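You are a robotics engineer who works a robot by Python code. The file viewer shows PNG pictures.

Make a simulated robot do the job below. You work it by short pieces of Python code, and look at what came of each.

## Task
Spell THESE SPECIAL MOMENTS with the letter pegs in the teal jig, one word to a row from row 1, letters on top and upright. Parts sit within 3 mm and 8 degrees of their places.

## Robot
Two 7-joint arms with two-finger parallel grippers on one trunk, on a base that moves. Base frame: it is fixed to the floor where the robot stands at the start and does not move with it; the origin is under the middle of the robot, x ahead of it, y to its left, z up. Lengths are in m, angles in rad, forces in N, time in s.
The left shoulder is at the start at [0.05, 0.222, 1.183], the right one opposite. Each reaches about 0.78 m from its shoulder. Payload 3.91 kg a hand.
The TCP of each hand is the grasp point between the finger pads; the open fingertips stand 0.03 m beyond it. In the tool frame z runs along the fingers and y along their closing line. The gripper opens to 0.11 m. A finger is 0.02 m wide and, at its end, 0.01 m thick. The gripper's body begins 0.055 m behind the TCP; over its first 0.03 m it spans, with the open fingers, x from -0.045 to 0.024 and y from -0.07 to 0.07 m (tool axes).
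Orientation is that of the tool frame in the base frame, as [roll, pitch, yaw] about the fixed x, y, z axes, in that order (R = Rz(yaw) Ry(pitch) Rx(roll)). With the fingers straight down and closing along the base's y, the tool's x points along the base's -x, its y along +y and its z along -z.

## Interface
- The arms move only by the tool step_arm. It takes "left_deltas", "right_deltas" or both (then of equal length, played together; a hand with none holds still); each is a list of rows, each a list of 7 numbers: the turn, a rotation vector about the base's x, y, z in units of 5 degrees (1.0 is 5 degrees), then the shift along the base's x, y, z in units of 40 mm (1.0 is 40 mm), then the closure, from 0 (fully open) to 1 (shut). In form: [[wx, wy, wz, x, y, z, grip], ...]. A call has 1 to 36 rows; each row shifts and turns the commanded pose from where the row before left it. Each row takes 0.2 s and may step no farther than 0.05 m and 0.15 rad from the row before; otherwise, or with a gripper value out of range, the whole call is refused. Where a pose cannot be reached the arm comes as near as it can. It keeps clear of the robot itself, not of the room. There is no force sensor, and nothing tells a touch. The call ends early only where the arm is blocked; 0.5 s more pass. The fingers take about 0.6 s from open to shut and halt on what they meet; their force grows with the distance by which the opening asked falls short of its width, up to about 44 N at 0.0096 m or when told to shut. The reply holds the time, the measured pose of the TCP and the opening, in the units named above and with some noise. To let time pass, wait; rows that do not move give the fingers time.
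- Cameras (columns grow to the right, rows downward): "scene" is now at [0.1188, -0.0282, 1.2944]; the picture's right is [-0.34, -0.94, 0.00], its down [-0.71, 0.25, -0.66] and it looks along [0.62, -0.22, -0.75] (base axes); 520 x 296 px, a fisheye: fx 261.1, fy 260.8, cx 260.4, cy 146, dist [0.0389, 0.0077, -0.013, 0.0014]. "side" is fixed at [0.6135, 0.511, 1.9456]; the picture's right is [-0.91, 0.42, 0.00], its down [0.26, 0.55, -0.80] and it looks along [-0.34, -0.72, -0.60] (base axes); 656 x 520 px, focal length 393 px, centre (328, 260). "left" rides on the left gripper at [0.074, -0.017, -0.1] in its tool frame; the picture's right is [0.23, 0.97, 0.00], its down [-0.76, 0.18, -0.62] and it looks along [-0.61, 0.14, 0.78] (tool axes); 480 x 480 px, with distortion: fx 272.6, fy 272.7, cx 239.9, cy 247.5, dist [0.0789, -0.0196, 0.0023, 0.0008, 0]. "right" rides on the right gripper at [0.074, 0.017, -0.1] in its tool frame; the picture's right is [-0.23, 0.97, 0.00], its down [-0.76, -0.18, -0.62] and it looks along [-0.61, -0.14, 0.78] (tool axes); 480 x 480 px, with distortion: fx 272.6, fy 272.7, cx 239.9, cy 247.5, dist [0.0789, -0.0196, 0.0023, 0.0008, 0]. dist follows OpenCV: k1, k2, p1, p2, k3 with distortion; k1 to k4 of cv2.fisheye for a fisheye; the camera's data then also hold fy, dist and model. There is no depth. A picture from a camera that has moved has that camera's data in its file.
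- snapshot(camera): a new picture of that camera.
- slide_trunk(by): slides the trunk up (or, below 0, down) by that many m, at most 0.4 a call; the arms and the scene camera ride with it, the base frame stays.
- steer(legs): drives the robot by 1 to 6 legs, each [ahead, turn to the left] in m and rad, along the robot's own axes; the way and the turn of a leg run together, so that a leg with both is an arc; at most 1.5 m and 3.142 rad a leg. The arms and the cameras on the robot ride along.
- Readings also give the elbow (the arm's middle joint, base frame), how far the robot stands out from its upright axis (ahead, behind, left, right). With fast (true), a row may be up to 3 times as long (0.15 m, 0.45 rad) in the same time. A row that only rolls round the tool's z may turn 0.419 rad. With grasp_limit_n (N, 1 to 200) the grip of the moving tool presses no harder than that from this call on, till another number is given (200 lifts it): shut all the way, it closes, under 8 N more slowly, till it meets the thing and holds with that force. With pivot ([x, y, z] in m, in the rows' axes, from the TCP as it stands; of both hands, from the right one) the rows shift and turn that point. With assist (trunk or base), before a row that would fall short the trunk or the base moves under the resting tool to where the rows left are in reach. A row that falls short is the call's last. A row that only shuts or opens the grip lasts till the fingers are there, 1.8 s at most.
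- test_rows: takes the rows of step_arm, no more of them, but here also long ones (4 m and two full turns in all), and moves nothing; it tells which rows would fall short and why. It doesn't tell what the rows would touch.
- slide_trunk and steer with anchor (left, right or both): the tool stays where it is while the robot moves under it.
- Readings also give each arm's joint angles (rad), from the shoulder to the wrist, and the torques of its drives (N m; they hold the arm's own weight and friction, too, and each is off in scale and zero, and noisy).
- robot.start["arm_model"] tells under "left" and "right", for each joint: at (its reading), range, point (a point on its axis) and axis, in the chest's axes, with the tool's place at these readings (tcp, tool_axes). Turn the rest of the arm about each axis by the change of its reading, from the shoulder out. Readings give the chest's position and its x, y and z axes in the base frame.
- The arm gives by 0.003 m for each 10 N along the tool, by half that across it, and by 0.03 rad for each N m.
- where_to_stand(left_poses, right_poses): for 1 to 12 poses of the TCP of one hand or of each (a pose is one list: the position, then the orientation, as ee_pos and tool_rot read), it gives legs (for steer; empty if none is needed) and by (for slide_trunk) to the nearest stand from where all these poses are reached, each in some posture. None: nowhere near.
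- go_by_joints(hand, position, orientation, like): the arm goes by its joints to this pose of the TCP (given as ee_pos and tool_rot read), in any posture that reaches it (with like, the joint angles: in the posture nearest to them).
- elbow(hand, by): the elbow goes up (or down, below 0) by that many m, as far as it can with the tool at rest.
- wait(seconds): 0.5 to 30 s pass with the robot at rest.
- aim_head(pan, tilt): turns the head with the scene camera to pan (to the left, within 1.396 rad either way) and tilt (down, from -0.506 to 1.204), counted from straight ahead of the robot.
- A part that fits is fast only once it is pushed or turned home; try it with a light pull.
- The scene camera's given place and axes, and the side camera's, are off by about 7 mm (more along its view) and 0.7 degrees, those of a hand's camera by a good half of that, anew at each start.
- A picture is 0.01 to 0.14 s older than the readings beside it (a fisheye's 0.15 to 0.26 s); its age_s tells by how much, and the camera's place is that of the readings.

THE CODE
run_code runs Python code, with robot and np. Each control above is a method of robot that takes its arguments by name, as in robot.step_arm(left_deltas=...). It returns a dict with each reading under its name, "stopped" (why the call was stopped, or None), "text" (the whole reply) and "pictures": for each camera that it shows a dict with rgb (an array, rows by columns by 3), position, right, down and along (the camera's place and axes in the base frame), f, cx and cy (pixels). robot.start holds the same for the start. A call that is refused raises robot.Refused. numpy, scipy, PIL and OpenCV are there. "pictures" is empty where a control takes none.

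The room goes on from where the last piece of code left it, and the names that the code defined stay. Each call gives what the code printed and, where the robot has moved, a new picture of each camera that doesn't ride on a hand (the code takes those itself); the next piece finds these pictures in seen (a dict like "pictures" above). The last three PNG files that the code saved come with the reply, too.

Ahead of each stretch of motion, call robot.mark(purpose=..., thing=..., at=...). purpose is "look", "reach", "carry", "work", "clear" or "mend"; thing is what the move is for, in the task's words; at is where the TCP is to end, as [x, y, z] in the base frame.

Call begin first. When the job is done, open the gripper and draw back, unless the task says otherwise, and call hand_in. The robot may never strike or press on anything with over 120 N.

Request:
begin()

```text
The code runs in /workdir/runs/start0.
t: 0.0
left_ee_pos: [0.3991, -0.0638, 1.1648]
left_tool_rot: [-3.141, -0.001, -3.139]
left_width: 0.11
left_joint angles: [2.101, 0.026, -1.669, 1.351, -1.035, 1.611, -1.831]
left_joint torques: [10.58, 2.22, 5.13, -2.1, -0.11, -0.09, -0.05]
left_elbow: [0.3101, 0.2102, 1.3319]
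right_ee_pos: [0.1605, -0.5537, 1.0003]
right_tool_rot: [3.141, 0.001, -3.14]
right_width: 0.1101
right_joint angles: [1.735, 0.272, 1.609, 2.004, 1.461, 1.429, 0.876]
right_joint torques: [7.3, -0.37, -4.74, -1.27, -0.18, 0.0, -0.05]
right_elbow: [0.3278, -0.324, 1.227]
trunk travel left (down, up): [-0.425, 0.057]
robot x, y, heading: [0.0022, -0.0009, 0.004]
stands out: [0.444, 0.293, 0.293, 0.624]
chest position: [0.0006, -0.0003, 1.1838]
chest axes: [[1.0, 0.0, 0.0], [0.0, 1.0, 0.0], [0.0, 0.0, 1.0]]
head pan, tilt: [-0.344, 0.848]
at 0 s; pictures: scene, side
```

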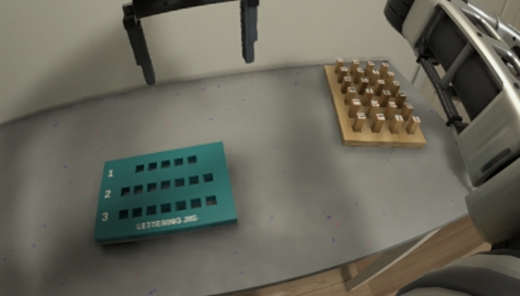

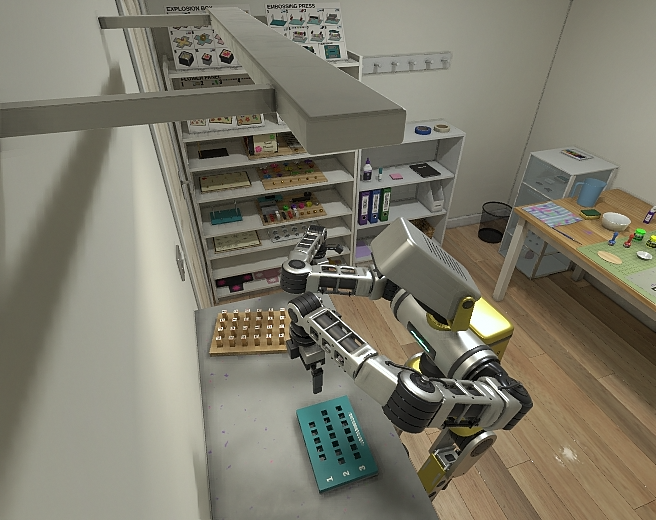

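```python
from PIL import Image
import cv2, json
s=robot.start
for k,v in s.items():
    if k!='pictures': print(k, ':', v if k!='text' else '')
for k,v in s['pictures'].items():
    print(k,{a:b for a,b in v.items() if a!='rgb'})
def save(img,name,scale=1,crop=None):
    if crop is not None:
        img=img[crop[1]:crop[3],crop[0]:crop[2]]
    if scale!=1:
        img=cv2.resize(img,None,fx=scale,fy=scale,interpolation=cv2.INTER_CUBIC)
    Image.fromarray(img).save(name)
L=robot.snapshot(camera='left'); R=robot.snapshot(camera='right')
print(L.keys())
print({a:b for a,b in L['pictures']['left'].items() if a!='rgb'})
print({a:b for a,b in R['pictures']['right'].items() if a!='rgb'})
save(L['pictures']['left']['rgb'],'l.png',2)
save(R['pictures']['right']['rgb'],'r.png',2)
save(s['pictures']['scene']['rgb'],'s.png',3)
```

```text
stopped : None
text : 
t : 0.0
left_ee_pos : [0.3991, -0.0638, 1.1648]
left_tool_rot : [-3.141, -0.001, -3.139]
left_width : 0.11
left_joint angles : [2.101, 0.026, -1.669, 1.351, -1.035, 1.611, -1.831]
left_joint torques : [10.58, 2.22, 5.13, -2.1, -0.11, -0.09, -0.05]
left_elbow : [0.3101, 0.2102, 1.3319]
right_ee_pos : [0.1605, -0.5537, 1.0003]
right_tool_rot : [3.141, 0.001, -3.14]
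right_width : 0.1101
right_joint angles : [1.735, 0.272, 1.609, 2.004, 1.461, 1.429, 0.876]
right_joint torques : [7.3, -0.37, -4.74, -1.27, -0.18, 0.0, -0.05]
right_elbow : [0.3278, -0.324, 1.227]
trunk travel left (down, up) : [-0.425, 0.057]
robot x, y, heading : [0.0022, -0.0009, 0.004]
stands out : [0.444, 0.293, 0.293, 0.624]
chest position : [0.0006, -0.0003, 1.1838]
chest axes : [[1.0, 0.0, 0.0], [0.0, 1.0, 0.0], [0.0, 0.0, 1.0]]
head pan, tilt : [-0.344, 0.848]
arm_model : {'left': {'at': [2.10225, 0.02583, -1.66923, 1.35123, -1.03533, 1.61042, -1.83033], 'range': [[-1.15192, 2.96706], [-0.40143, 2.56563], [-2.56563, 2.56563], [0.03491, 2.51327], [-2.86234, 2.86234], [-2.00713, 2.00713], [-3.00197, 3.00197]], 'point': [[0.05, 0.1578, 0.0], [0.05, 0.2222, 0.0], [0.1269, 0.2245, 0.0452], [0.3079, 0.21, 0.1493], [0.3482, 0.1259, 0.1633], [0.3987, -0.0632, 0.1712], [0.3987, -0.0632, 0.1162]], 'axis': [[0.0, -1.0, 0.0], [-0.5068, 0.0, 0.8621], [-0.8618, -0.0257, -0.5066], [0.5021, 0.0982, -0.8592], [-0.2579, 0.9653, -0.0404], [0.9661, 0.2581, 0.0003], [-0.0005, 0.0007, 1.0]], 'slides': [False, False, False, False, False, False, False], 'tcp': [0.3988, -0.0633, -0.0188], 'tool_axes': [[-1.0, -0.0014, -0.0005], [-0.0014, 1.0, -0.0007], [0.0005, -0.0007, -1.0]]}, 'right': {'at': [1.73503, 0.27245, 1.60919, 2.00381, 1.46119, 1.42995, 0.87598], 'range': [[-1.15192, 2.96706], [-0.40143, 2.56563], [-2.56563, 2.56563], [0.03491, 2.51327], [-2.86234, 2.86234], [-2.00713, 2.00713], [-3.00197, 3.00197]], 'point': [[0.05, -0.1578, 0.0], [0.05, -0.2222, 0.0], [0.1348, -0.2463, 0.0141], [0.3276, -0.3216, 0.0452], [0.2842, -0.4046, 0.0344], [0.1601, -0.5536, 0.0069], [0.1601, -0.5536, -0.0481]], 'axis': [[0.0, -1.0, 0.0], [0.1634, 0.0, -0.9866], [0.9502, -0.2691, 0.1574], [0.1735,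 0.037, -0.9841], [-0.6338, -0.7606, -0.1404], [0.7682, -0.6402, 0.0001], [0.0001, 0.0, -1.0]], 'slides': [False, False, False, False, False, False, False], 'tcp': [0.1601, -0.5536, -0.1831], 'tool_axes': [[-1.0, 0.0, -0.0001], [0.0, 1.0, 0.0], [0.0001, 0.0, -1.0]]}}
scene {'position': array([ 0.1188, -0.0282,  1.2944]), 'right': array([-0.3366, -0.9417,  0.    ]), 'down': array([-0.7064,  0.2525, -0.6612]), 'along': array([ 0.6227, -0.2225, -0.7502]), 'f': 261.1, 'cx': 260.4, 'cy': 146.0, 'fy': 260.8, 'dist': array([ 0.0389,  0.0077, -0.013 ,  0.0014]), 'model': 'fisheye', 'age_s': 0.202}
right {'position': array([ 0.0876, -0.5369,  1.1011]), 'right': array([0.2271, 0.9739, 0.0022]), 'down': array([ 0.7614, -0.1789,  0.623 ]), 'along': array([ 0.6071, -0.1398, -0.7822]), 'f': 272.6, 'cx': 239.9, 'cy': 247.5, 'fy': 272.7, 'dist': array([ 0.0789, -0.0196,  0.0023,  0.0008,  0.    ]), 'model': 'radial', 'age_s': 0.027}
left {'position': array([ 0.3254, -0.0808,  1.2657]), 'right': array([-0.2293,  0.9733, -0.0013]), 'down': array([0.7608, 0.18  , 0.6236]), 'along': array([ 0.6072,  0.142 , -0.7818]), 'f': 272.6, 'cx': 239.9, 'cy': 247.5, 'fy': 272.7, 'dist': array([ 0.0789, -0.0196,  0.0023,  0.0008,  0.    ]), 'model': 'radial', 'age_s': 0.021}
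side {'position': array([0.6135, 0.511 , 1.9456]), 'right': array([-0.9053,  0.4247,  0.    ]), 'down': array([ 0.256 ,  0.5458, -0.7979]), 'along': array([-0.3389, -0.7224, -0.6028]), 'f': 393.1, 'cx': 328.0, 'cy': 260.0, 'age_s': 0.044}
dict_keys(['stopped', 'text', 'taken', 'pictures'])
{'position': array([ 0.3254, -0.0808,  1.2657]), 'right': array([-0.2293,  0.9733, -0.0013]), 'down': array([0.7608, 0.18  , 0.6236]), 'along': array([ 0.6072,  0.142 , -0.7818]), 'f': 272.6, 'cx': 239.9, 'cy': 247.5, 'fy': 272.7, 'dist': array([ 0.0789, -0.0196,  0.0023,  0.0008,  0.    ]), 'model': 'radial', 'age_s': 0.021}
{'position': array([ 0.0876, -0.5369,  1.1011]), 'right': array([0.2271, 0.9739, 0.0022]), 'down': array([ 0.7614, -0.1789,  0.623 ]), 'along': array([ 0.6071, -0.1398, -0.7822]), 'f': 272.6, 'cx': 239.9, 'cy': 247.5, 'fy': 272.7, 'dist': array([ 0.0789, -0.0196,  0.0023,  0.0008,  0.    ]), 'model': 'radial', 'age_s': 0.027}
at 0 s; pictures: l.png, r.png, s.png
```

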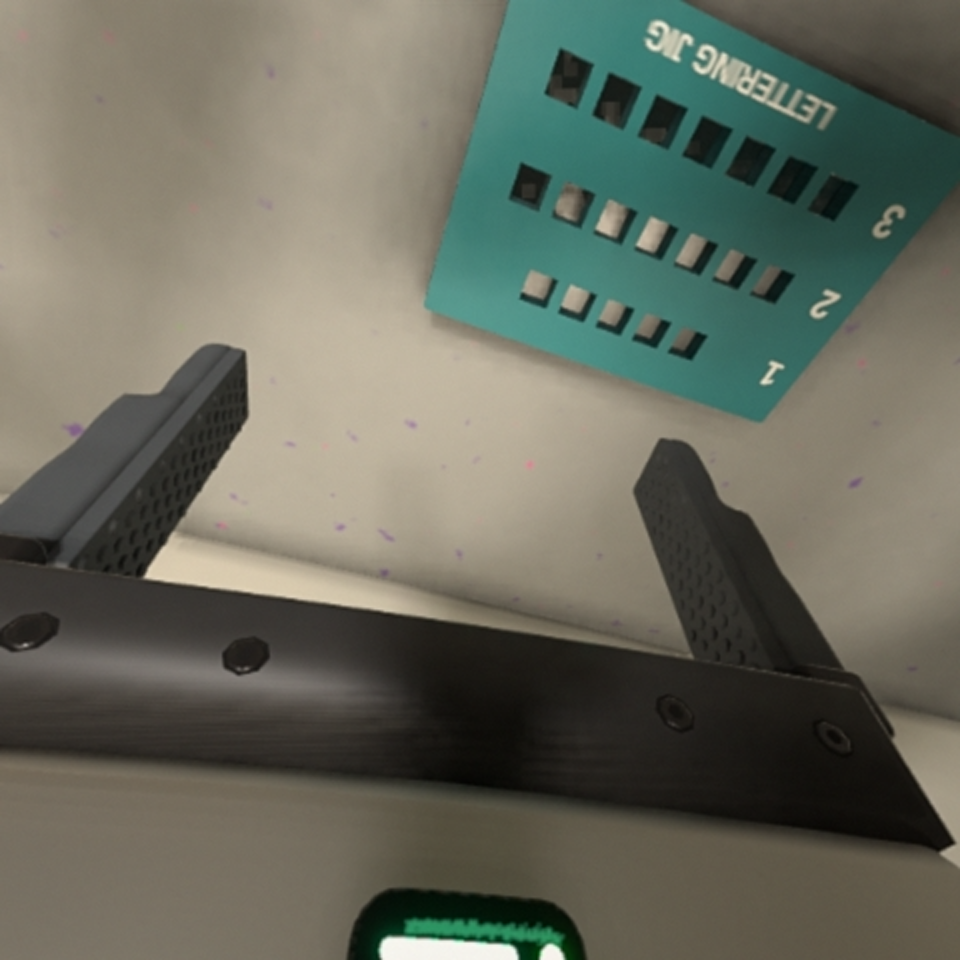

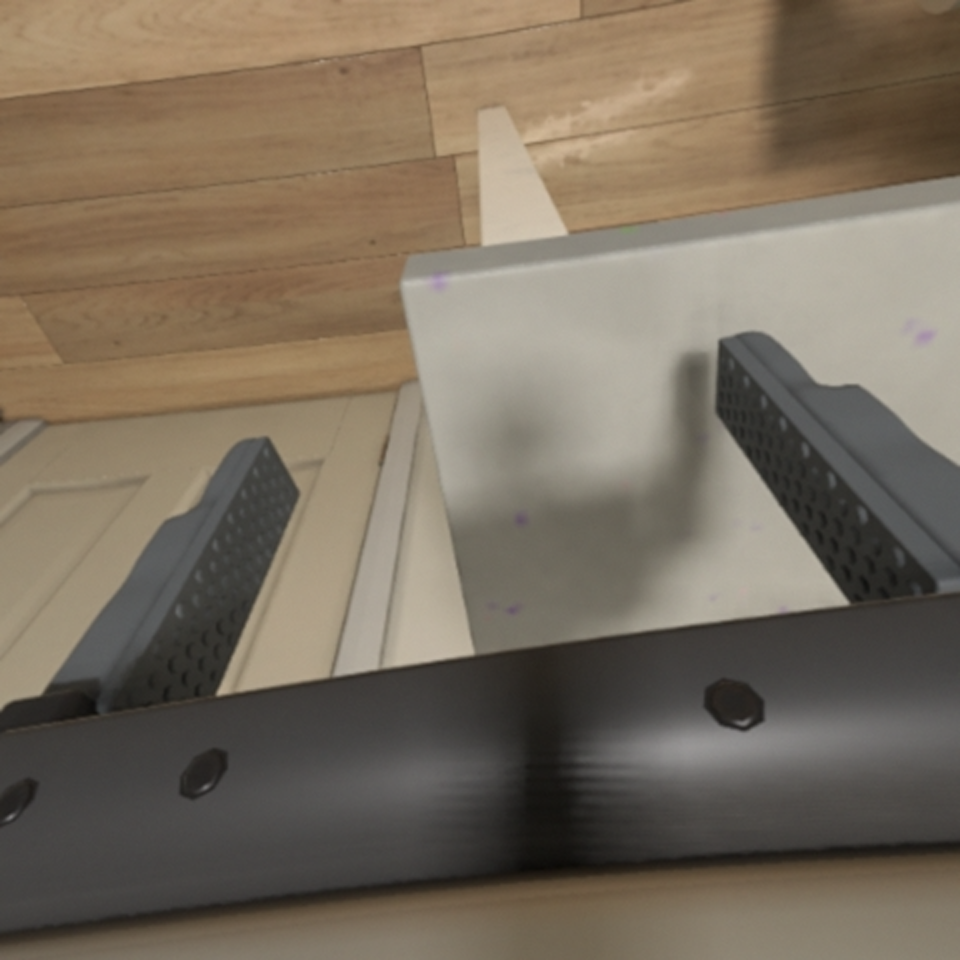

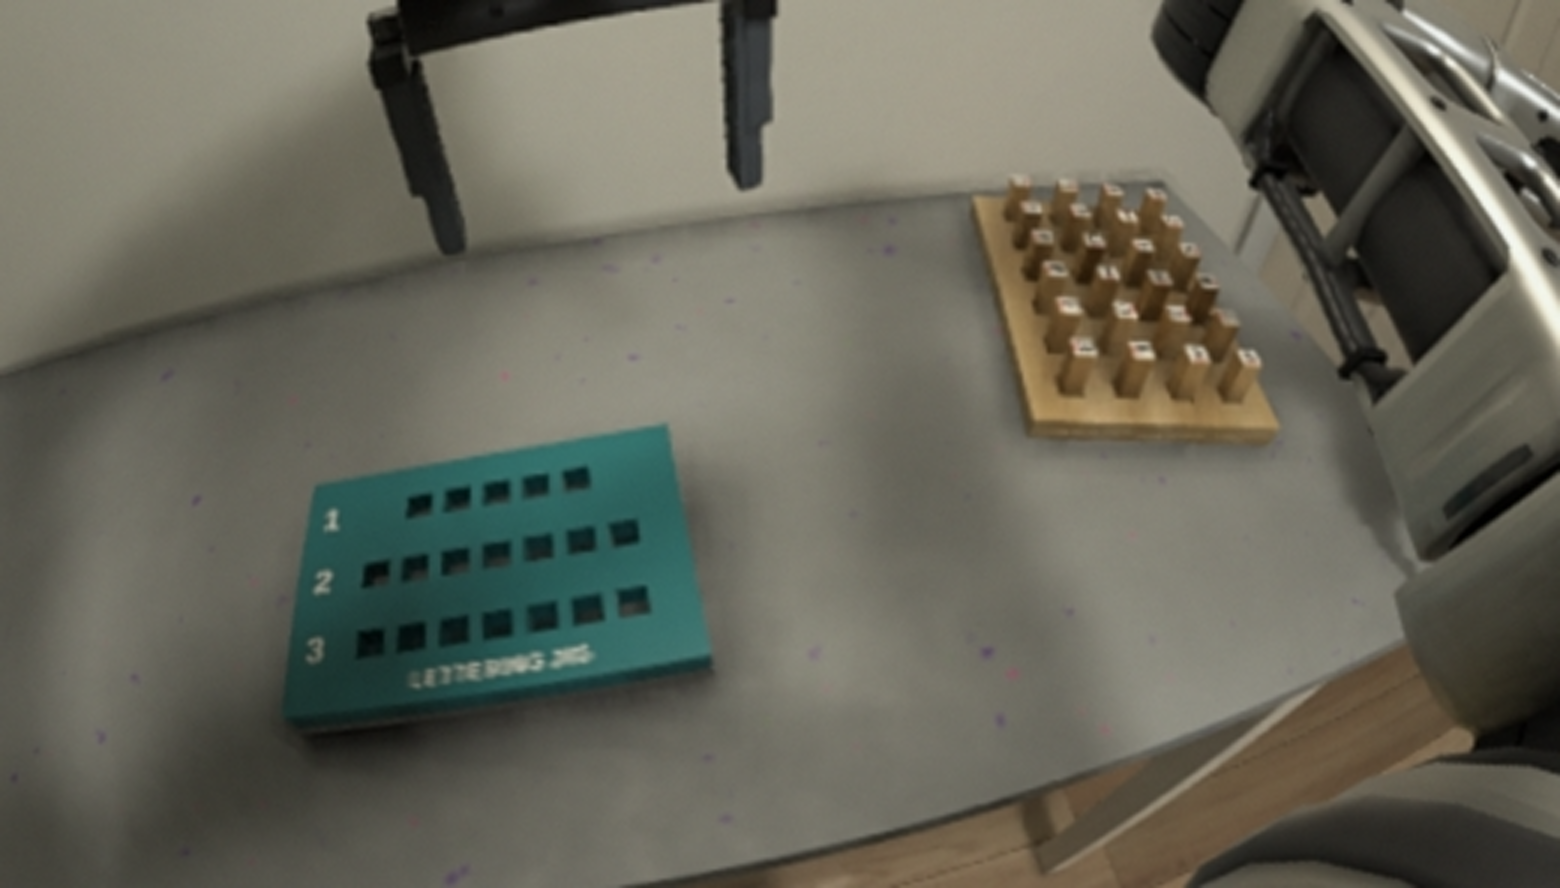

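```python
def proj(cam,P):
    P=np.atleast_2d(np.array(P,float))
    Rm=np.array([cam['right'],cam['down'],cam['along']])
    X=(P-cam['position'])@Rm.T
    x=X[:,0]/X[:,2]; y=X[:,1]/X[:,2]
    m=cam.get('model')
    if m=='fisheye':
        r=np.hypot(x,y); th=np.arctan2(np.hypot(X[:,0],X[:,1]),X[:,2]); k=cam['dist']
        td=th*(1+k[0]*th**2+k[1]*th**4+k[2]*th**6+k[3]*th**8)
        rr=np.hypot(X[:,0],X[:,1])+1e-12
        x=X[:,0]/rr*td; y=X[:,1]/rr*td
    elif m=='radial':
        k1,k2,p1,p2,k3=cam['dist']; r2=x*x+y*y; d=1+k1*r2+k2*r2**2+k3*r2**3
        x,y=x*d+2*p1*x*y+p2*(r2+2*x*x), y*d+p1*(r2+2*y*y)+2*p2*x*y
    return np.c_[x*cam['f']+cam['cx'], y*cam.get('fy',cam['f'])+cam['cy']]
def ray(cam,uv):
    uv=np.atleast_2d(np.array(uv,float))
    K=np.array([[cam['f'],0,cam['cx']],[0,cam.get('fy',cam['f']),cam['cy']],[0,0,1]])
    m=cam.get('model')
    if m=='fisheye':
        n=cv2.fisheye.undistortPoints(uv.reshape(-1,1,2),K,np.array(cam['dist'],float)).reshape(-1,2)
    elif m=='radial':
        n=cv2.undistortPointsIter(uv.reshape(-1,1,2),K,np.array(cam['dist'],float),None,None,(3,50,1e-9)).reshape(-1,2)
    else:
        n=(uv-[cam['cx'],cam['cy']])/cam['f']
    d=np.c_[n,np.ones(len(n))]@np.array([cam['right'],cam['down'],cam['along']])
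    return d/np.linalg.norm(d,axis=1,keepdims=True)
def onz(cam,uv,z):
    d=ray(cam,uv); t=(z-cam['position'][2])/d[:,2]
    return cam['position']+d*t[:,None]
def tri(pairs):
    A=np.zeros((3,3));b=np.zeros(3)
    for cam,uv in pairs:
        d=ray(cam,uv)[0]; M=np.eye(3)-np.outer(d,d); A+=M; b+=M@cam['position']
    P=np.linalg.solve(A,b)
    return P,[np.round(proj(c,P)[0]-uv,1) for c,uv in pairs]
S0=s['pictures']
def avg(camname,n=6):
    ps=[robot.snapshot(camera=camname)['pictures'][camname] for i in range(n)]
    c=dict(ps[-1]); c['rgb']=np.mean([p['rgb'].astype(float) for p in ps],0).round().astype(np.uint8)
    return c
side0=avg('side'); scene0=avg('scene'); left0=avg('left')
save(side0['rgb'],'a.png',8,(195,290,315,370))
save(side0['rgb'],'b.png',8,(280,385,395,500))
save(scene0['rgb'],'c.png',9,(315,50,435,155))
```

```text
at 0 s; pictures: a.png, b.png, c.png
```

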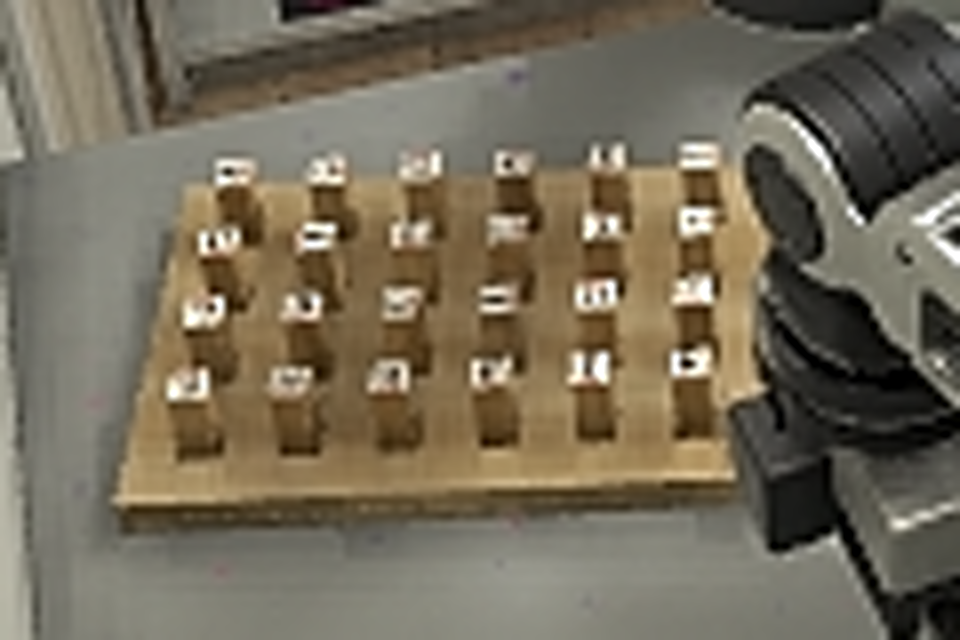

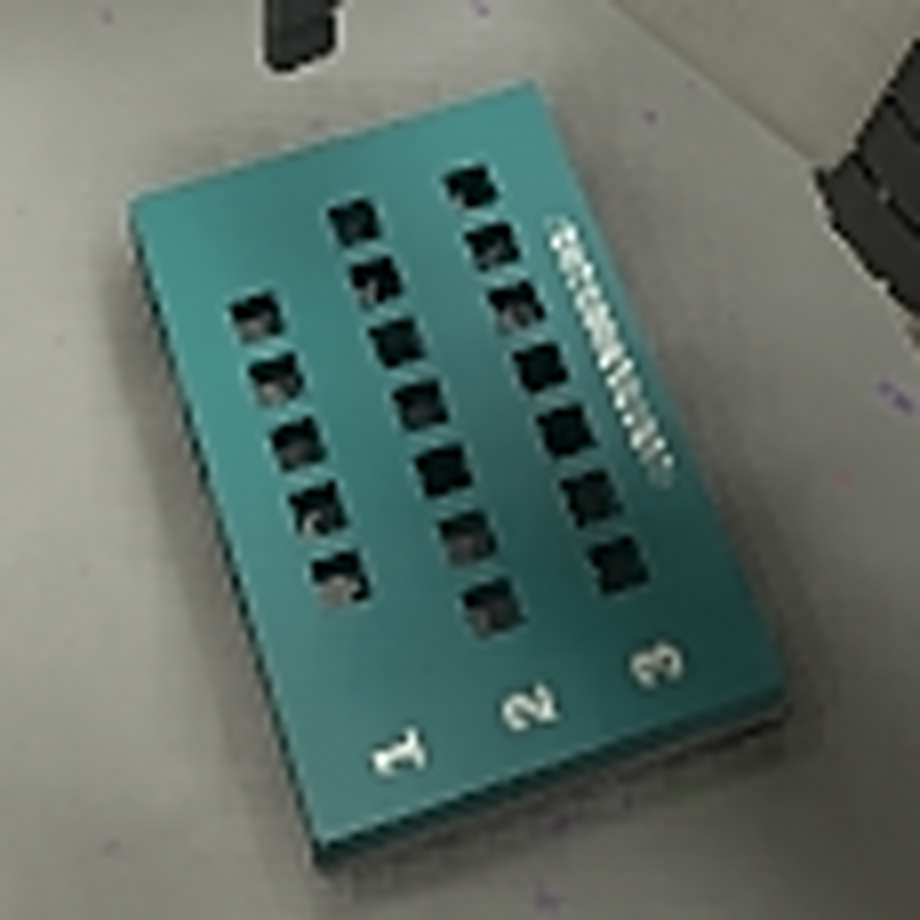

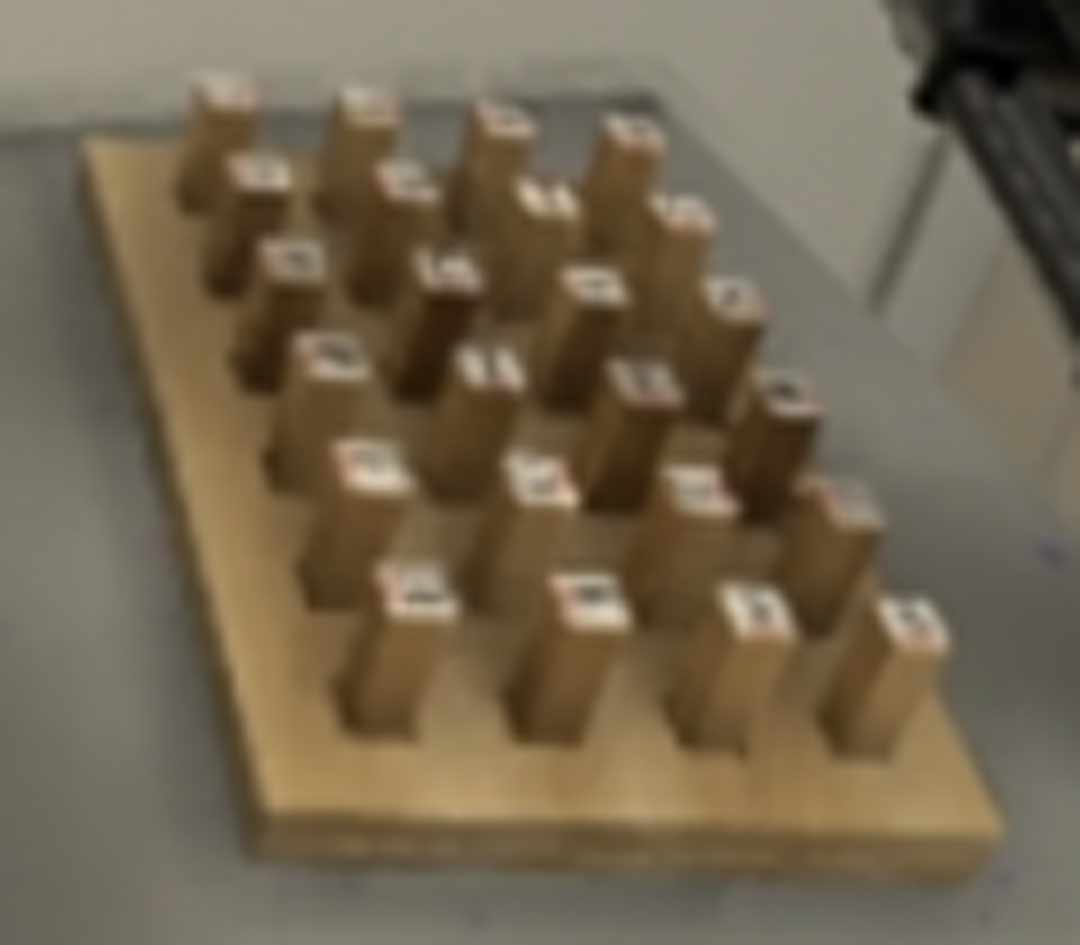

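```python
def uz(p,scale,crop=(0,0)): return (np.array(p,float)+0.5)/scale-0.5+np.array(crop)
np.set_printoptions(precision=4,suppress=True,linewidth=160)
sb=lambda p: uz(p,8,(280,385)); sc=lambda p: uz(p,3); lf=lambda p: uz(p,2)
print('r1R',tri([(side0,sb((131,203))),(scene0,sc((666,424))),(left0,lf((425,306)))]))
print('r1L',tri([(side0,sb((315,846))),(scene0,sc((316,487))),(left0,lf((762,422)))]))
print('r3R',tri([(side0,sb((535,80))),(scene0,sc((711,655)))]))
print('r3L',tri([(side0,sb((783,690))),(scene0,sc((286,718)))]))
print('h17',tri([(side0,sb((258,317))),(scene0,sc((577,478))),(left0,lf((538,288)))]))
print('h11',tri([(side0,sb((340,578))),(scene0,sc((419,505))),(left0,lf((687,343)))]))
print('h37',tri([(side0,sb((470,187))),(scene0,sc((633,601))),(left0,lf((569,77)))]))
print('h31',tri([(side0,sb((618,565))),(scene0,sc((371,643))),(left0,lf((833,197)))]))
sa=lambda p: uz(p,8,(195,290)); sc2=lambda p: uz(p,9,(315,50))
print('rack far left',tri([(side0,sa((114,502))),(scene0,sc2((82,142)))]))
print('peg far left',tri([(side0,sa((188,385))),(scene0,sc2((224,90)))]))
print('peg far right',tri([(side0,sa((234,171))),(scene0,sc2((632,130)))]))
print('peg near left',tri([(side0,sa((690,364))),(scene0,sc2((418,591)))]))
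print('peg near right',tri([(side0,sa((699,155))),(scene0,sc2((912,622)))]))
```

```text
r1R (array([ 0.4334, -0.0787,  0.9629]), [array([0.2, 1.6]), array([ 5.5, -4. ]), array([ 7.4, -1.8])])
r1L (array([0.4581, 0.1383, 0.9628]), [array([1.5, 2.3]), array([ 4.8, -4. ]), array([ 5.7, -1.8])])
r3R (array([ 0.2823, -0.0568,  0.9677]), [array([2.3, 1.7]), array([ 3.4, -4.6])])
r3L (array([0.3084, 0.1574, 0.9646]), [array([2.7, 0.9]), array([ 2.5, -3.6])])
h17 (array([ 0.4101, -0.0213,  0.9628]), [array([0.4, 1.8]), array([ 5.8, -3.9]), array([ 7.4, -1.8])])
h11 (array([0.4204, 0.0704, 0.9636]), [array([1. , 2.1]), array([ 5.8, -3.9]), array([ 7.2, -1.8])])
h37 (array([ 0.3241, -0.0343,  0.9616]), [array([0.7, 1.8]), array([ 6.9, -4.3]), array([ 9.1, -2. ])])
h31 (array([0.3393, 0.103 , 0.9628]), [array([1.3, 1.9]), array([ 5.8, -3.9]), array([ 8.7, -2.8])])
rack far left (array([ 0.6086, -0.3821,  0.9572]), [array([0.6, 2.6]), array([ 2.4, -2.1])])
peg far left (array([ 0.5705, -0.3977,  0.9929]), [array([0.4, 2.2]), array([ 2.3, -1.9])])
peg far right (array([ 0.5267, -0.5111,  0.9916]), [array([0.1, 2.1]), array([ 2.3, -1.6])])
peg near left (array([ 0.3851, -0.328 ,  0.9886]), [array([0.6, 2. ]), array([ 2.8, -2.2])])
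peg near right (array([ 0.3414, -0.4428,  0.9858]), [array([0.2, 1.8]), array([ 2.6, -1.7])])
at 0 s; pictures: none, as the robot has not moved
```

```python
from scipy.spatial.transform import Rotation as Rot
print('table far right corner',tri([(side0,np.array([195.5,310.5])),(scene0,sc2((655,95)))]))
for z in (0.93,0.94,0.95):
    print(z,onz(side0,[[196,312],[200,400],[208,518]],z).tolist())
    print(z,onz(scene0,[sc((0,378)),sc((400,265)),sc((800,212)),sc((960,195))],z).round(3).tolist())
def Rpsi(psi):  # fingers down, camera looks along azimuth psi (deg)
    return Rot.from_euler('z',psi,degrees=True)*Rot.from_matrix(np.diag([-1.,1,-1]))
def pose(r,h='right'):
    return np.array(r[h+'_ee_pos']),Rot.from_euler('xyz',r[h+'_tool_rot'])
def line_rows(dp,dpsi,n,g0,g1=None):
    g1=g0 if g1 is None else g1
    t=np.linspace(0,1,n+1); w=t*t*(3-2*t)*0.6+0.4*t
    return [[0,0,dpsi*(w[i+1]-w[i])/5,*(np.array(dp)*(w[i+1]-w[i])/0.04),g0+(g1-g0)*t[i+1]] for i in range(n)]
r=robot.test_rows(right_deltas=line_rows([0.27,0.09,0.10],70,14,0),left_deltas=line_rows([-0.07,0.44,0.0],35,14,0))
print(r)
save(side0['rgb'],'a.png',3,(100,200,400,520))
```

```text
table far right corner (array([ 0.6135, -0.6168,  0.9385]), [array([0.1, 1.5]), array([ 1.4, -1. ])])
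0.93 [[0.6120046377056426, -0.6257008936134943, 0.9299999999999999], [0.6673777041614645, -0.2519380318876472, 0.9299999999999999], [0.708593559687428, 0.0657810440602713, 0.9299999999999999]]
0.93 [[0.762, 0.574, 0.93], [0.721, 0.107, 0.93], [0.662, -0.239, 0.93], [0.646, -0.388, 0.93]]
0.94 [[0.6120193616352838, -0.6145084862325029, 0.94], [0.6668472029389215, -0.2444258417351497, 0.94], [0.7076572308208721, 0.07016484630465614, 0.94]]
0.94 [[0.744, 0.558, 0.94], [0.704, 0.103, 0.94], [0.647, -0.233, 0.94], [0.631, -0.379, 0.94]]
0.95 [[0.612034085564925, -0.6033160788515112, 0.95], [0.6663167017163786, -0.2369136515826521, 0.9500000000000001], [0.706720901954316, 0.07454864854904109, 0.9500000000000001]]
0.95 [[0.726, 0.541, 0.95], [0.688, 0.099, 0.95], [0.632, -0.227, 0.95], [0.617, -0.369, 0.95]]
{'stopped': None, 'text': 'every row is in reach', 'every row is in reach': '', 'pictures': {}}
at 0 s; pictures: scene, side, a.png
```

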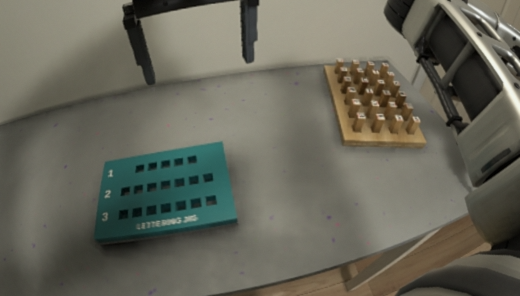

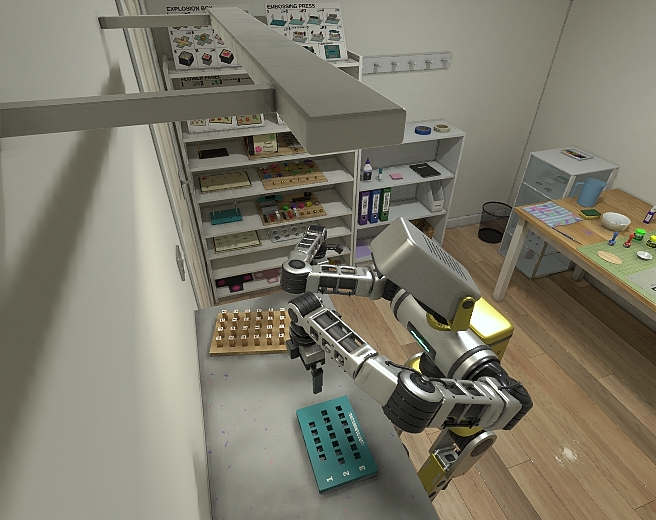

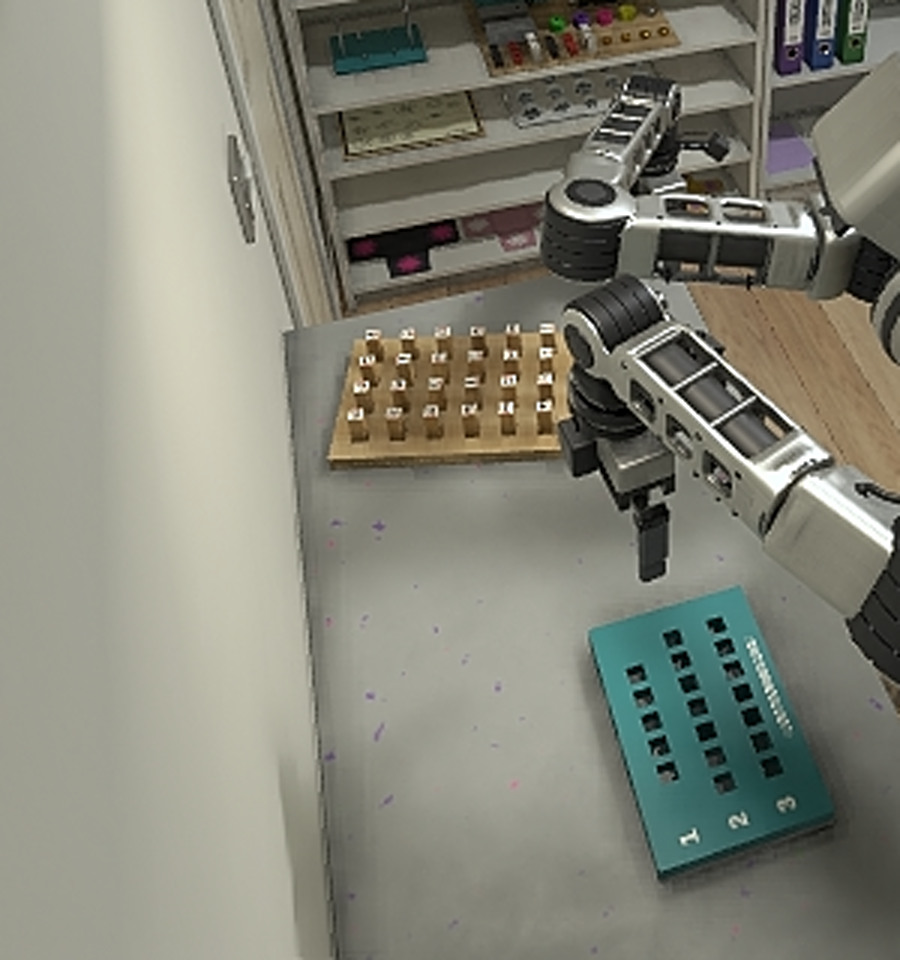

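```python
from scipy.interpolate import CubicSpline
LOG=[]
def bez(pts,t):
    pts=[np.array(p,float) for p in pts]
    while len(pts)>1: pts=[(1-t)*a+t*b for a,b in zip(pts[:-1],pts[1:])]
    return pts[0]
def ease(n,a=0.6):
    t=np.linspace(0,1,n+1); return t*t*(3-2*t)*a+(1-a)*t
def rows_from(P,PSI,G):
    return [[0,0,float(PSI[i+1]-PSI[i])/5,*[float(v) for v in (np.array(P[i+1])-P[i])/0.04],float(G[i+1])] for i in range(len(P)-1)]
n=14; w=ease(n)
p0=np.array(s['right_ee_pos']); p1=np.array([0.425,-0.465,1.095])
P=[bez([p0,p0+[0.04,0.01,0.10],p1],t) for t in w]
rr=rows_from(P,70*w,np.zeros(n+1))
l0=np.array(s['left_ee_pos']); l1=np.array([0.33,0.38,1.15])
lr=rows_from([l0+(l1-l0)*t for t in w],40*w,np.zeros(n+1))
print(robot.test_rows(right_deltas=rr,left_deltas=lr)['text'], np.abs(np.array(rr)).max(0), np.abs(np.array(lr)).max(0))
robot.mark(purpose='reach',thing='letter pegs in the rack (T first)',at=p1.tolist())
r=robot.step_arm(left_deltas=lr,right_deltas=rr)
print(r['text']); print(r['pictures'].keys())
c1=avg('right'); print({a:b for a,b in c1.items() if a!='rgb'})
LOG.append(('look1',r,c1))
save(c1['rgb'],'a.png',2)
```

```text
every row is in reach [0.     0.     1.2939 0.7342 0.2527 0.3047 0.    ] [0.     0.     0.7394 0.1597 1.0254 0.0342 0.    ]
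t: 3.3
left_ee_pos: [0.3291, 0.3806, 1.1508]
left_tool_rot: [-3.14, -0.001, -2.441]
left_width: 0.11
left_joint angles: [2.262, 1.419, -1.766, 1.97, -1.269, 1.974, -1.838]
left_joint torques: [5.14, -6.12, 5.52, -0.27, -0.23, 0.01, 0.02]
left_elbow: [0.101, 0.5115, 1.2206]
right_ee_pos: [0.4254, -0.4657, 1.0931]
right_tool_rot: [3.136, 0.002, -1.924]
right_width: 0.1101
right_joint angles: [1.826, -0.168, 1.567, 1.484, 1.321, 1.644, 0.597]
right_joint torques: [12.62, 0.21, -4.89, -1.52, -0.1, -0.14, -0.1]
right_elbow: [0.3372, -0.1924, 1.2567]
left joints allow a turn about the tool's z of: [1.047, -4.712]
right joints allow a turn about the tool's z of: [2.443, -4.189]
trunk travel left (down, up): [-0.425, 0.057]
robot x, y, heading: [0.0022, -0.0009, 0.004]
stands out: [0.495, 0.293, 0.575, 0.555]
chest position: [-0.0003, -0.0004, 1.1843]
chest axes: [[1.0, 0.0, -0.0001], [0.0, 1.0, 0.0002], [0.0001, -0.0002, 1.0]]
head pan, tilt: [-0.344, 0.848]
dict_keys([])
{'position': array([ 0.3836, -0.5287,  1.1931]), 'right': array([-0.8358,  0.5489,  0.0057]), 'down': array([0.4316, 0.6509, 0.6244]), 'along': array([ 0.339 ,  0.5245, -0.781 ]), 'f': 272.6, 'cx': 239.9, 'cy': 247.5, 'fy': 272.7, 'dist': array([ 0.0789, -0.0196,  0.0023,  0.0008,  0.    ]), 'model': 'radial', 'age_s': 0.014}
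at 3 s; pictures: scene, side, a.png
```

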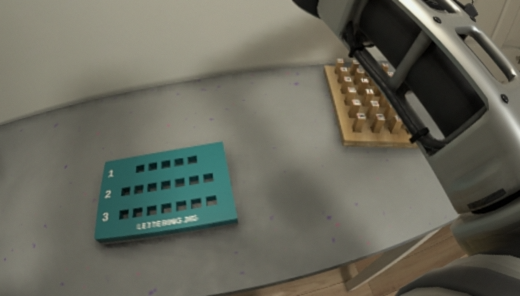

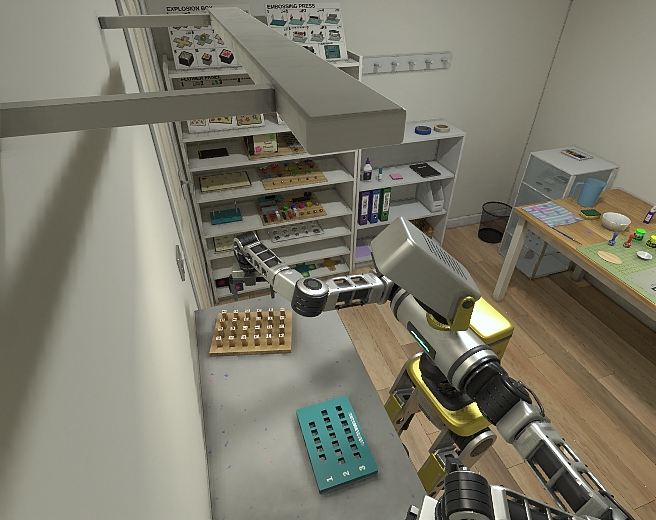

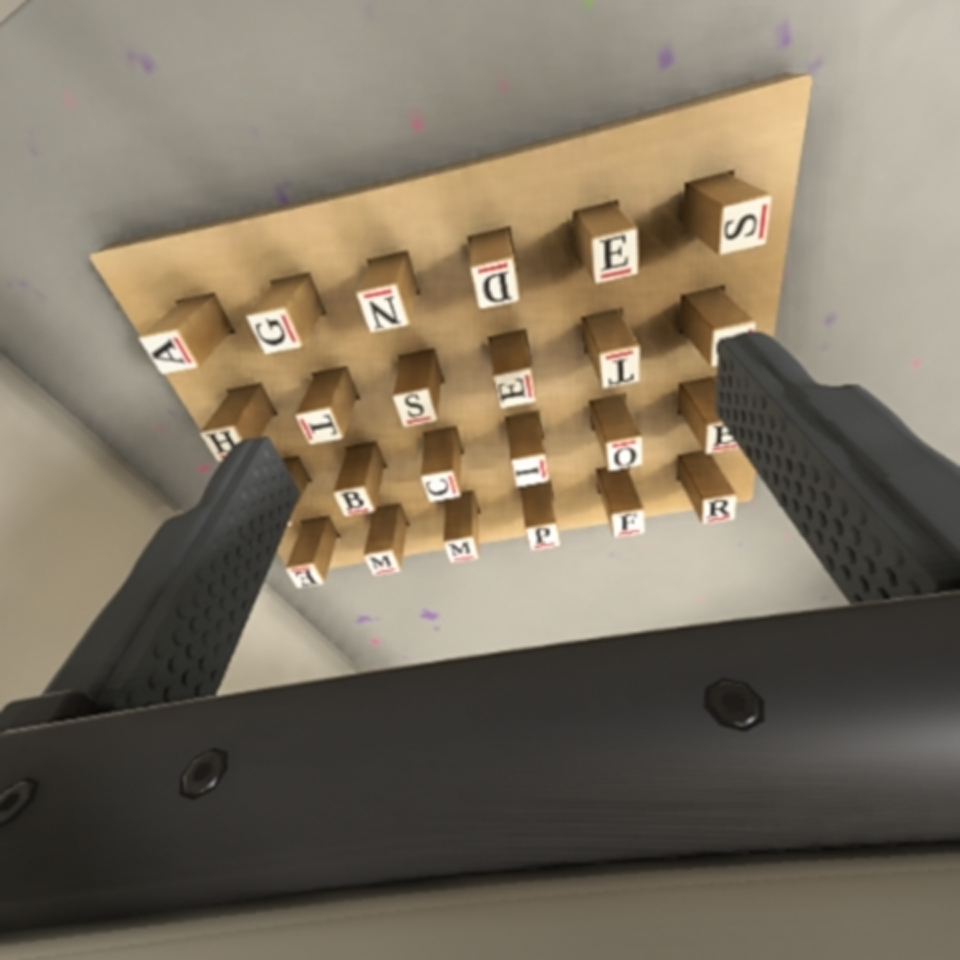

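```python
def ortho(cam,z,center,az,half,res=0.00025):
    # top view: picture up = azimuth az
    a=np.radians(az); up=np.array([np.cos(a),np.sin(a),0]); rt=np.array([np.sin(a),-np.cos(a),0])
    nx=int(2*half[0]/res); ny=int(2*half[1]/res)
    X,Y=np.meshgrid((np.arange(nx)-nx/2+0.5)*res,-(np.arange(ny)-ny/2+0.5)*res)
    P=np.array([center[0],center[1],z])+X.reshape(-1,1)*rt+Y.reshape(-1,1)*up
    uv=proj(cam,P).astype(np.float32)
    return cv2.remap(cam['rgb'],uv[:,0].reshape(ny,nx),uv[:,1].reshape(ny,nx),cv2.INTER_CUBIC)
save(ortho(c1,0.989,(0.455,-0.42),-20,(0.1,0.135)),'a.png')
AM=s['arm_model']['right']
def fk(q,chest=np.array([0,0,1.184]),M=AM):
    Rm=np.eye(3); t=np.zeros(3); pts=[];axs=[]
    for i in range(7):
        ax=np.array(M['axis'][i]); ax=ax/np.linalg.norm(ax); pt=np.array(M['point'][i])
        pts.append(Rm@pt+t+chest); axs.append(Rm@ax)
        Ri=Rot.from_rotvec(ax*(q[i]-M['at'][i])).as_matrix()
        t=Rm@(pt-Ri@pt)+t; Rm=Rm@Ri
    return Rm@np.array(M['tcp'])+t+chest, Rm@np.array(M['tool_axes']).T, np.array(pts), np.array(axs)
print(fk(r['right_joint angles'])[:3])
from scipy.optimize import least_squares
RG=np.array(AM['range'])
def ik(p,psi,q0):
    Rt=Rpsi(psi).as_matrix()
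    def f(q):
        a,b,_,_=fk(q); return np.r_[(a-p)*5,Rot.from_matrix(b@Rt.T).as_rotvec(),1e-3*(q-q0)]
    o=least_squares(f,np.clip(q0,RG[:,0]+1e-3,RG[:,1]-1e-3),bounds=(RG[:,0],RG[:,1]))
    return o.x,np.linalg.norm(o.fun[:6])
rng=np.random.default_rng(0)
for name,p,psi in [('rack',np.array([0.43,-0.43,1.0]),160),('jig',np.array([0.38,0.03,1.0]),263.5),('jigB',np.array([0.38,0.03,1.0]),83.5)]:
    print(name)
    out=[]
    for k in range(25):
        q,e=ik(p,psi,rng.uniform(RG[:,0],RG[:,1]))
        if e<1e-3: out.append(np.r_[q,fk(q)[2][3]])
    out=np.array(out); print(out[np.argsort(out[:,2])].round(2))
for dpsi in (13,100,193):
    print(dpsi,robot.test_rows(right_deltas=line_rows([-0.02,0.5,-0.06],dpsi,32,0))['text'])
```

```text
(array([ 0.425 , -0.4649,  1.0931]), array([[-0.3442, -0.9389, -0.0043],
       [-0.9389,  0.3442,  0.0051],
       [-0.0033,  0.0058, -1.    ]]), array([[ 0.05  , -0.1578,  1.184 ],
       [ 0.05  , -0.2222,  1.184 ],
       [ 0.1352, -0.2073,  1.2063],
       [ 0.3372, -0.1922,  1.259 ],
       [ 0.3782, -0.2764,  1.27  ],
       [ 0.4258, -0.4659,  1.2831],
       [ 0.4256, -0.4656,  1.2281]]))
rack
[[ 2.34  1.15 -2.57  1.62 -1.28  1.29  0.63  0.16 -0.49  1.26]
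 [ 2.34  1.15 -2.57  1.62 -1.28  1.29  0.63  0.16 -0.49  1.26]
 [ 1.36  1.28 -1.29  1.62 -1.63  1.65  0.67  0.15 -0.5   1.17]
 [ 1.03  1.23 -0.86  1.62  1.4  -1.77 -2.48  0.15 -0.5   1.14]
 [ 0.71  1.03 -0.33  1.62  1.15 -2.01 -2.56  0.17 -0.47  1.08]
 [ 0.71  1.03 -0.33  1.62  1.15 -2.01 -2.56  0.17 -0.47  1.08]
 [ 0.71  1.03 -0.33  1.62 -1.99  2.01  0.58  0.17 -0.47  1.08]
 [-0.85  1.97  0.65  1.62 -1.32  1.33  0.64  0.16 -0.49  1.26]
 [-0.94  1.93  0.78  1.62 -1.37  1.37  0.65  0.15 -0.5   1.24]
 [ 1.16 -0.18  1.04  1.62  1.99  2.01 -0.89  0.33 -0.19  1.08]
 [ 1.57 -0.29  1.55  1.62 -1.57 -1.59  2.17  0.34 -0.16  1.18]
 [ 1.58 -0.29  1.57  1.62  1.56  1.58 -0.98  0.34 -0.16  1.19]
 [ 1.69 -0.29  1.7   1.62 -1.69 -1.47  2.17  0.34 -0.16  1.22]
 [ 1.9  -0.23  1.96  1.62  1.25  1.26 -0.92  0.33 -0.17  1.27]
 [ 2.05 -0.15  2.16  1.62  1.06  1.1  -0.85  0.32 -0.19  1.31]
 [ 2.34  0.14  2.57  1.62  0.45  0.81 -0.47  0.27 -0.27  1.38]]
jig
[[ 2.39 -0.22 -2.45  1.71  2.67 -0.77  2.69  0.26 -0.15  1.38]
 [ 2.17 -0.01 -2.19  1.71  2.2  -0.98  3.    0.3  -0.2   1.34]
 [ 2.17 -0.01 -2.19  1.71  2.2  -0.98  3.    0.3  -0.2   1.34]
 [ 2.17 -0.01 -2.19  1.71  2.2  -0.98  3.    0.3  -0.2   1.34]
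 [ 2.17 -0.01 -2.19  1.71  2.2  -0.98  3.    0.3  -0.2   1.34]
 [ 2.17 -0.01 -2.19  1.71  2.2  -0.98  3.    0.3  -0.2   1.34]
 [ 1.94  0.12 -1.95  1.71 -1.23  1.21 -0.    0.33 -0.24  1.28]
 [ 1.59  0.18 -1.57  1.71 -1.55  1.57  0.07  0.35 -0.26  1.19]
 [ 1.17  0.08 -1.12  1.71 -1.95  2.01 -0.02  0.33 -0.23  1.07]]
jigB
[[ 2.49 -0.34 -2.57  1.71 -0.16  0.72  2.46  0.23 -0.11  1.39]
 [ 2.49 -0.34 -2.57  1.71 -0.16  0.72  2.46  0.23 -0.11  1.39]
 [ 1.17  0.08 -1.12  1.71  1.19 -2.01 -0.02  0.33 -0.23  1.08]
 [ 1.17  0.08 -1.12  1.71  1.19 -2.01 -0.02  0.33 -0.23  1.07]]
13 right hand would fall short: row 11, 12, 13, 14, 15, 16, 17, 18, 19, 20, 21, 22, 23, 24, 25, 26, 27, 28, 29, 30, 31, 32 (row 11: the arm would meet the robot's body; short by 0.018 m and 0.0 rad; another posture of the arm reaches the last pose; with assist the robot looks for a place from which the rows are in reach)
100 right hand would fall short: row 11, 12, 13, 14, 15, 16, 17, 18, 19, 20, 21, 22, 23, 24, 25, 26, 27, 28, 29, 30, 31, 32 (row 11: the arm would meet the robot's body; short by 0.018 m and 0.07 rad; another posture of the arm reaches the last pose; with assist the robot looks for a place from which the rows are in reach)
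193 right hand would fall short: row 11, 12, 13, 14, 15, 16, 17, 18, 19, 20, 21, 22, 23, 24, 25, 26, 27, 28, 29, 30, 31, 32 (row 11: the arm would meet the robot's body; short by 0.018 m and 0.122 rad; another posture of the arm reaches the last pose; with assist the robot looks for a place from which the rows are in reach)
at 3 s; pictures: scene, side, a.png
```

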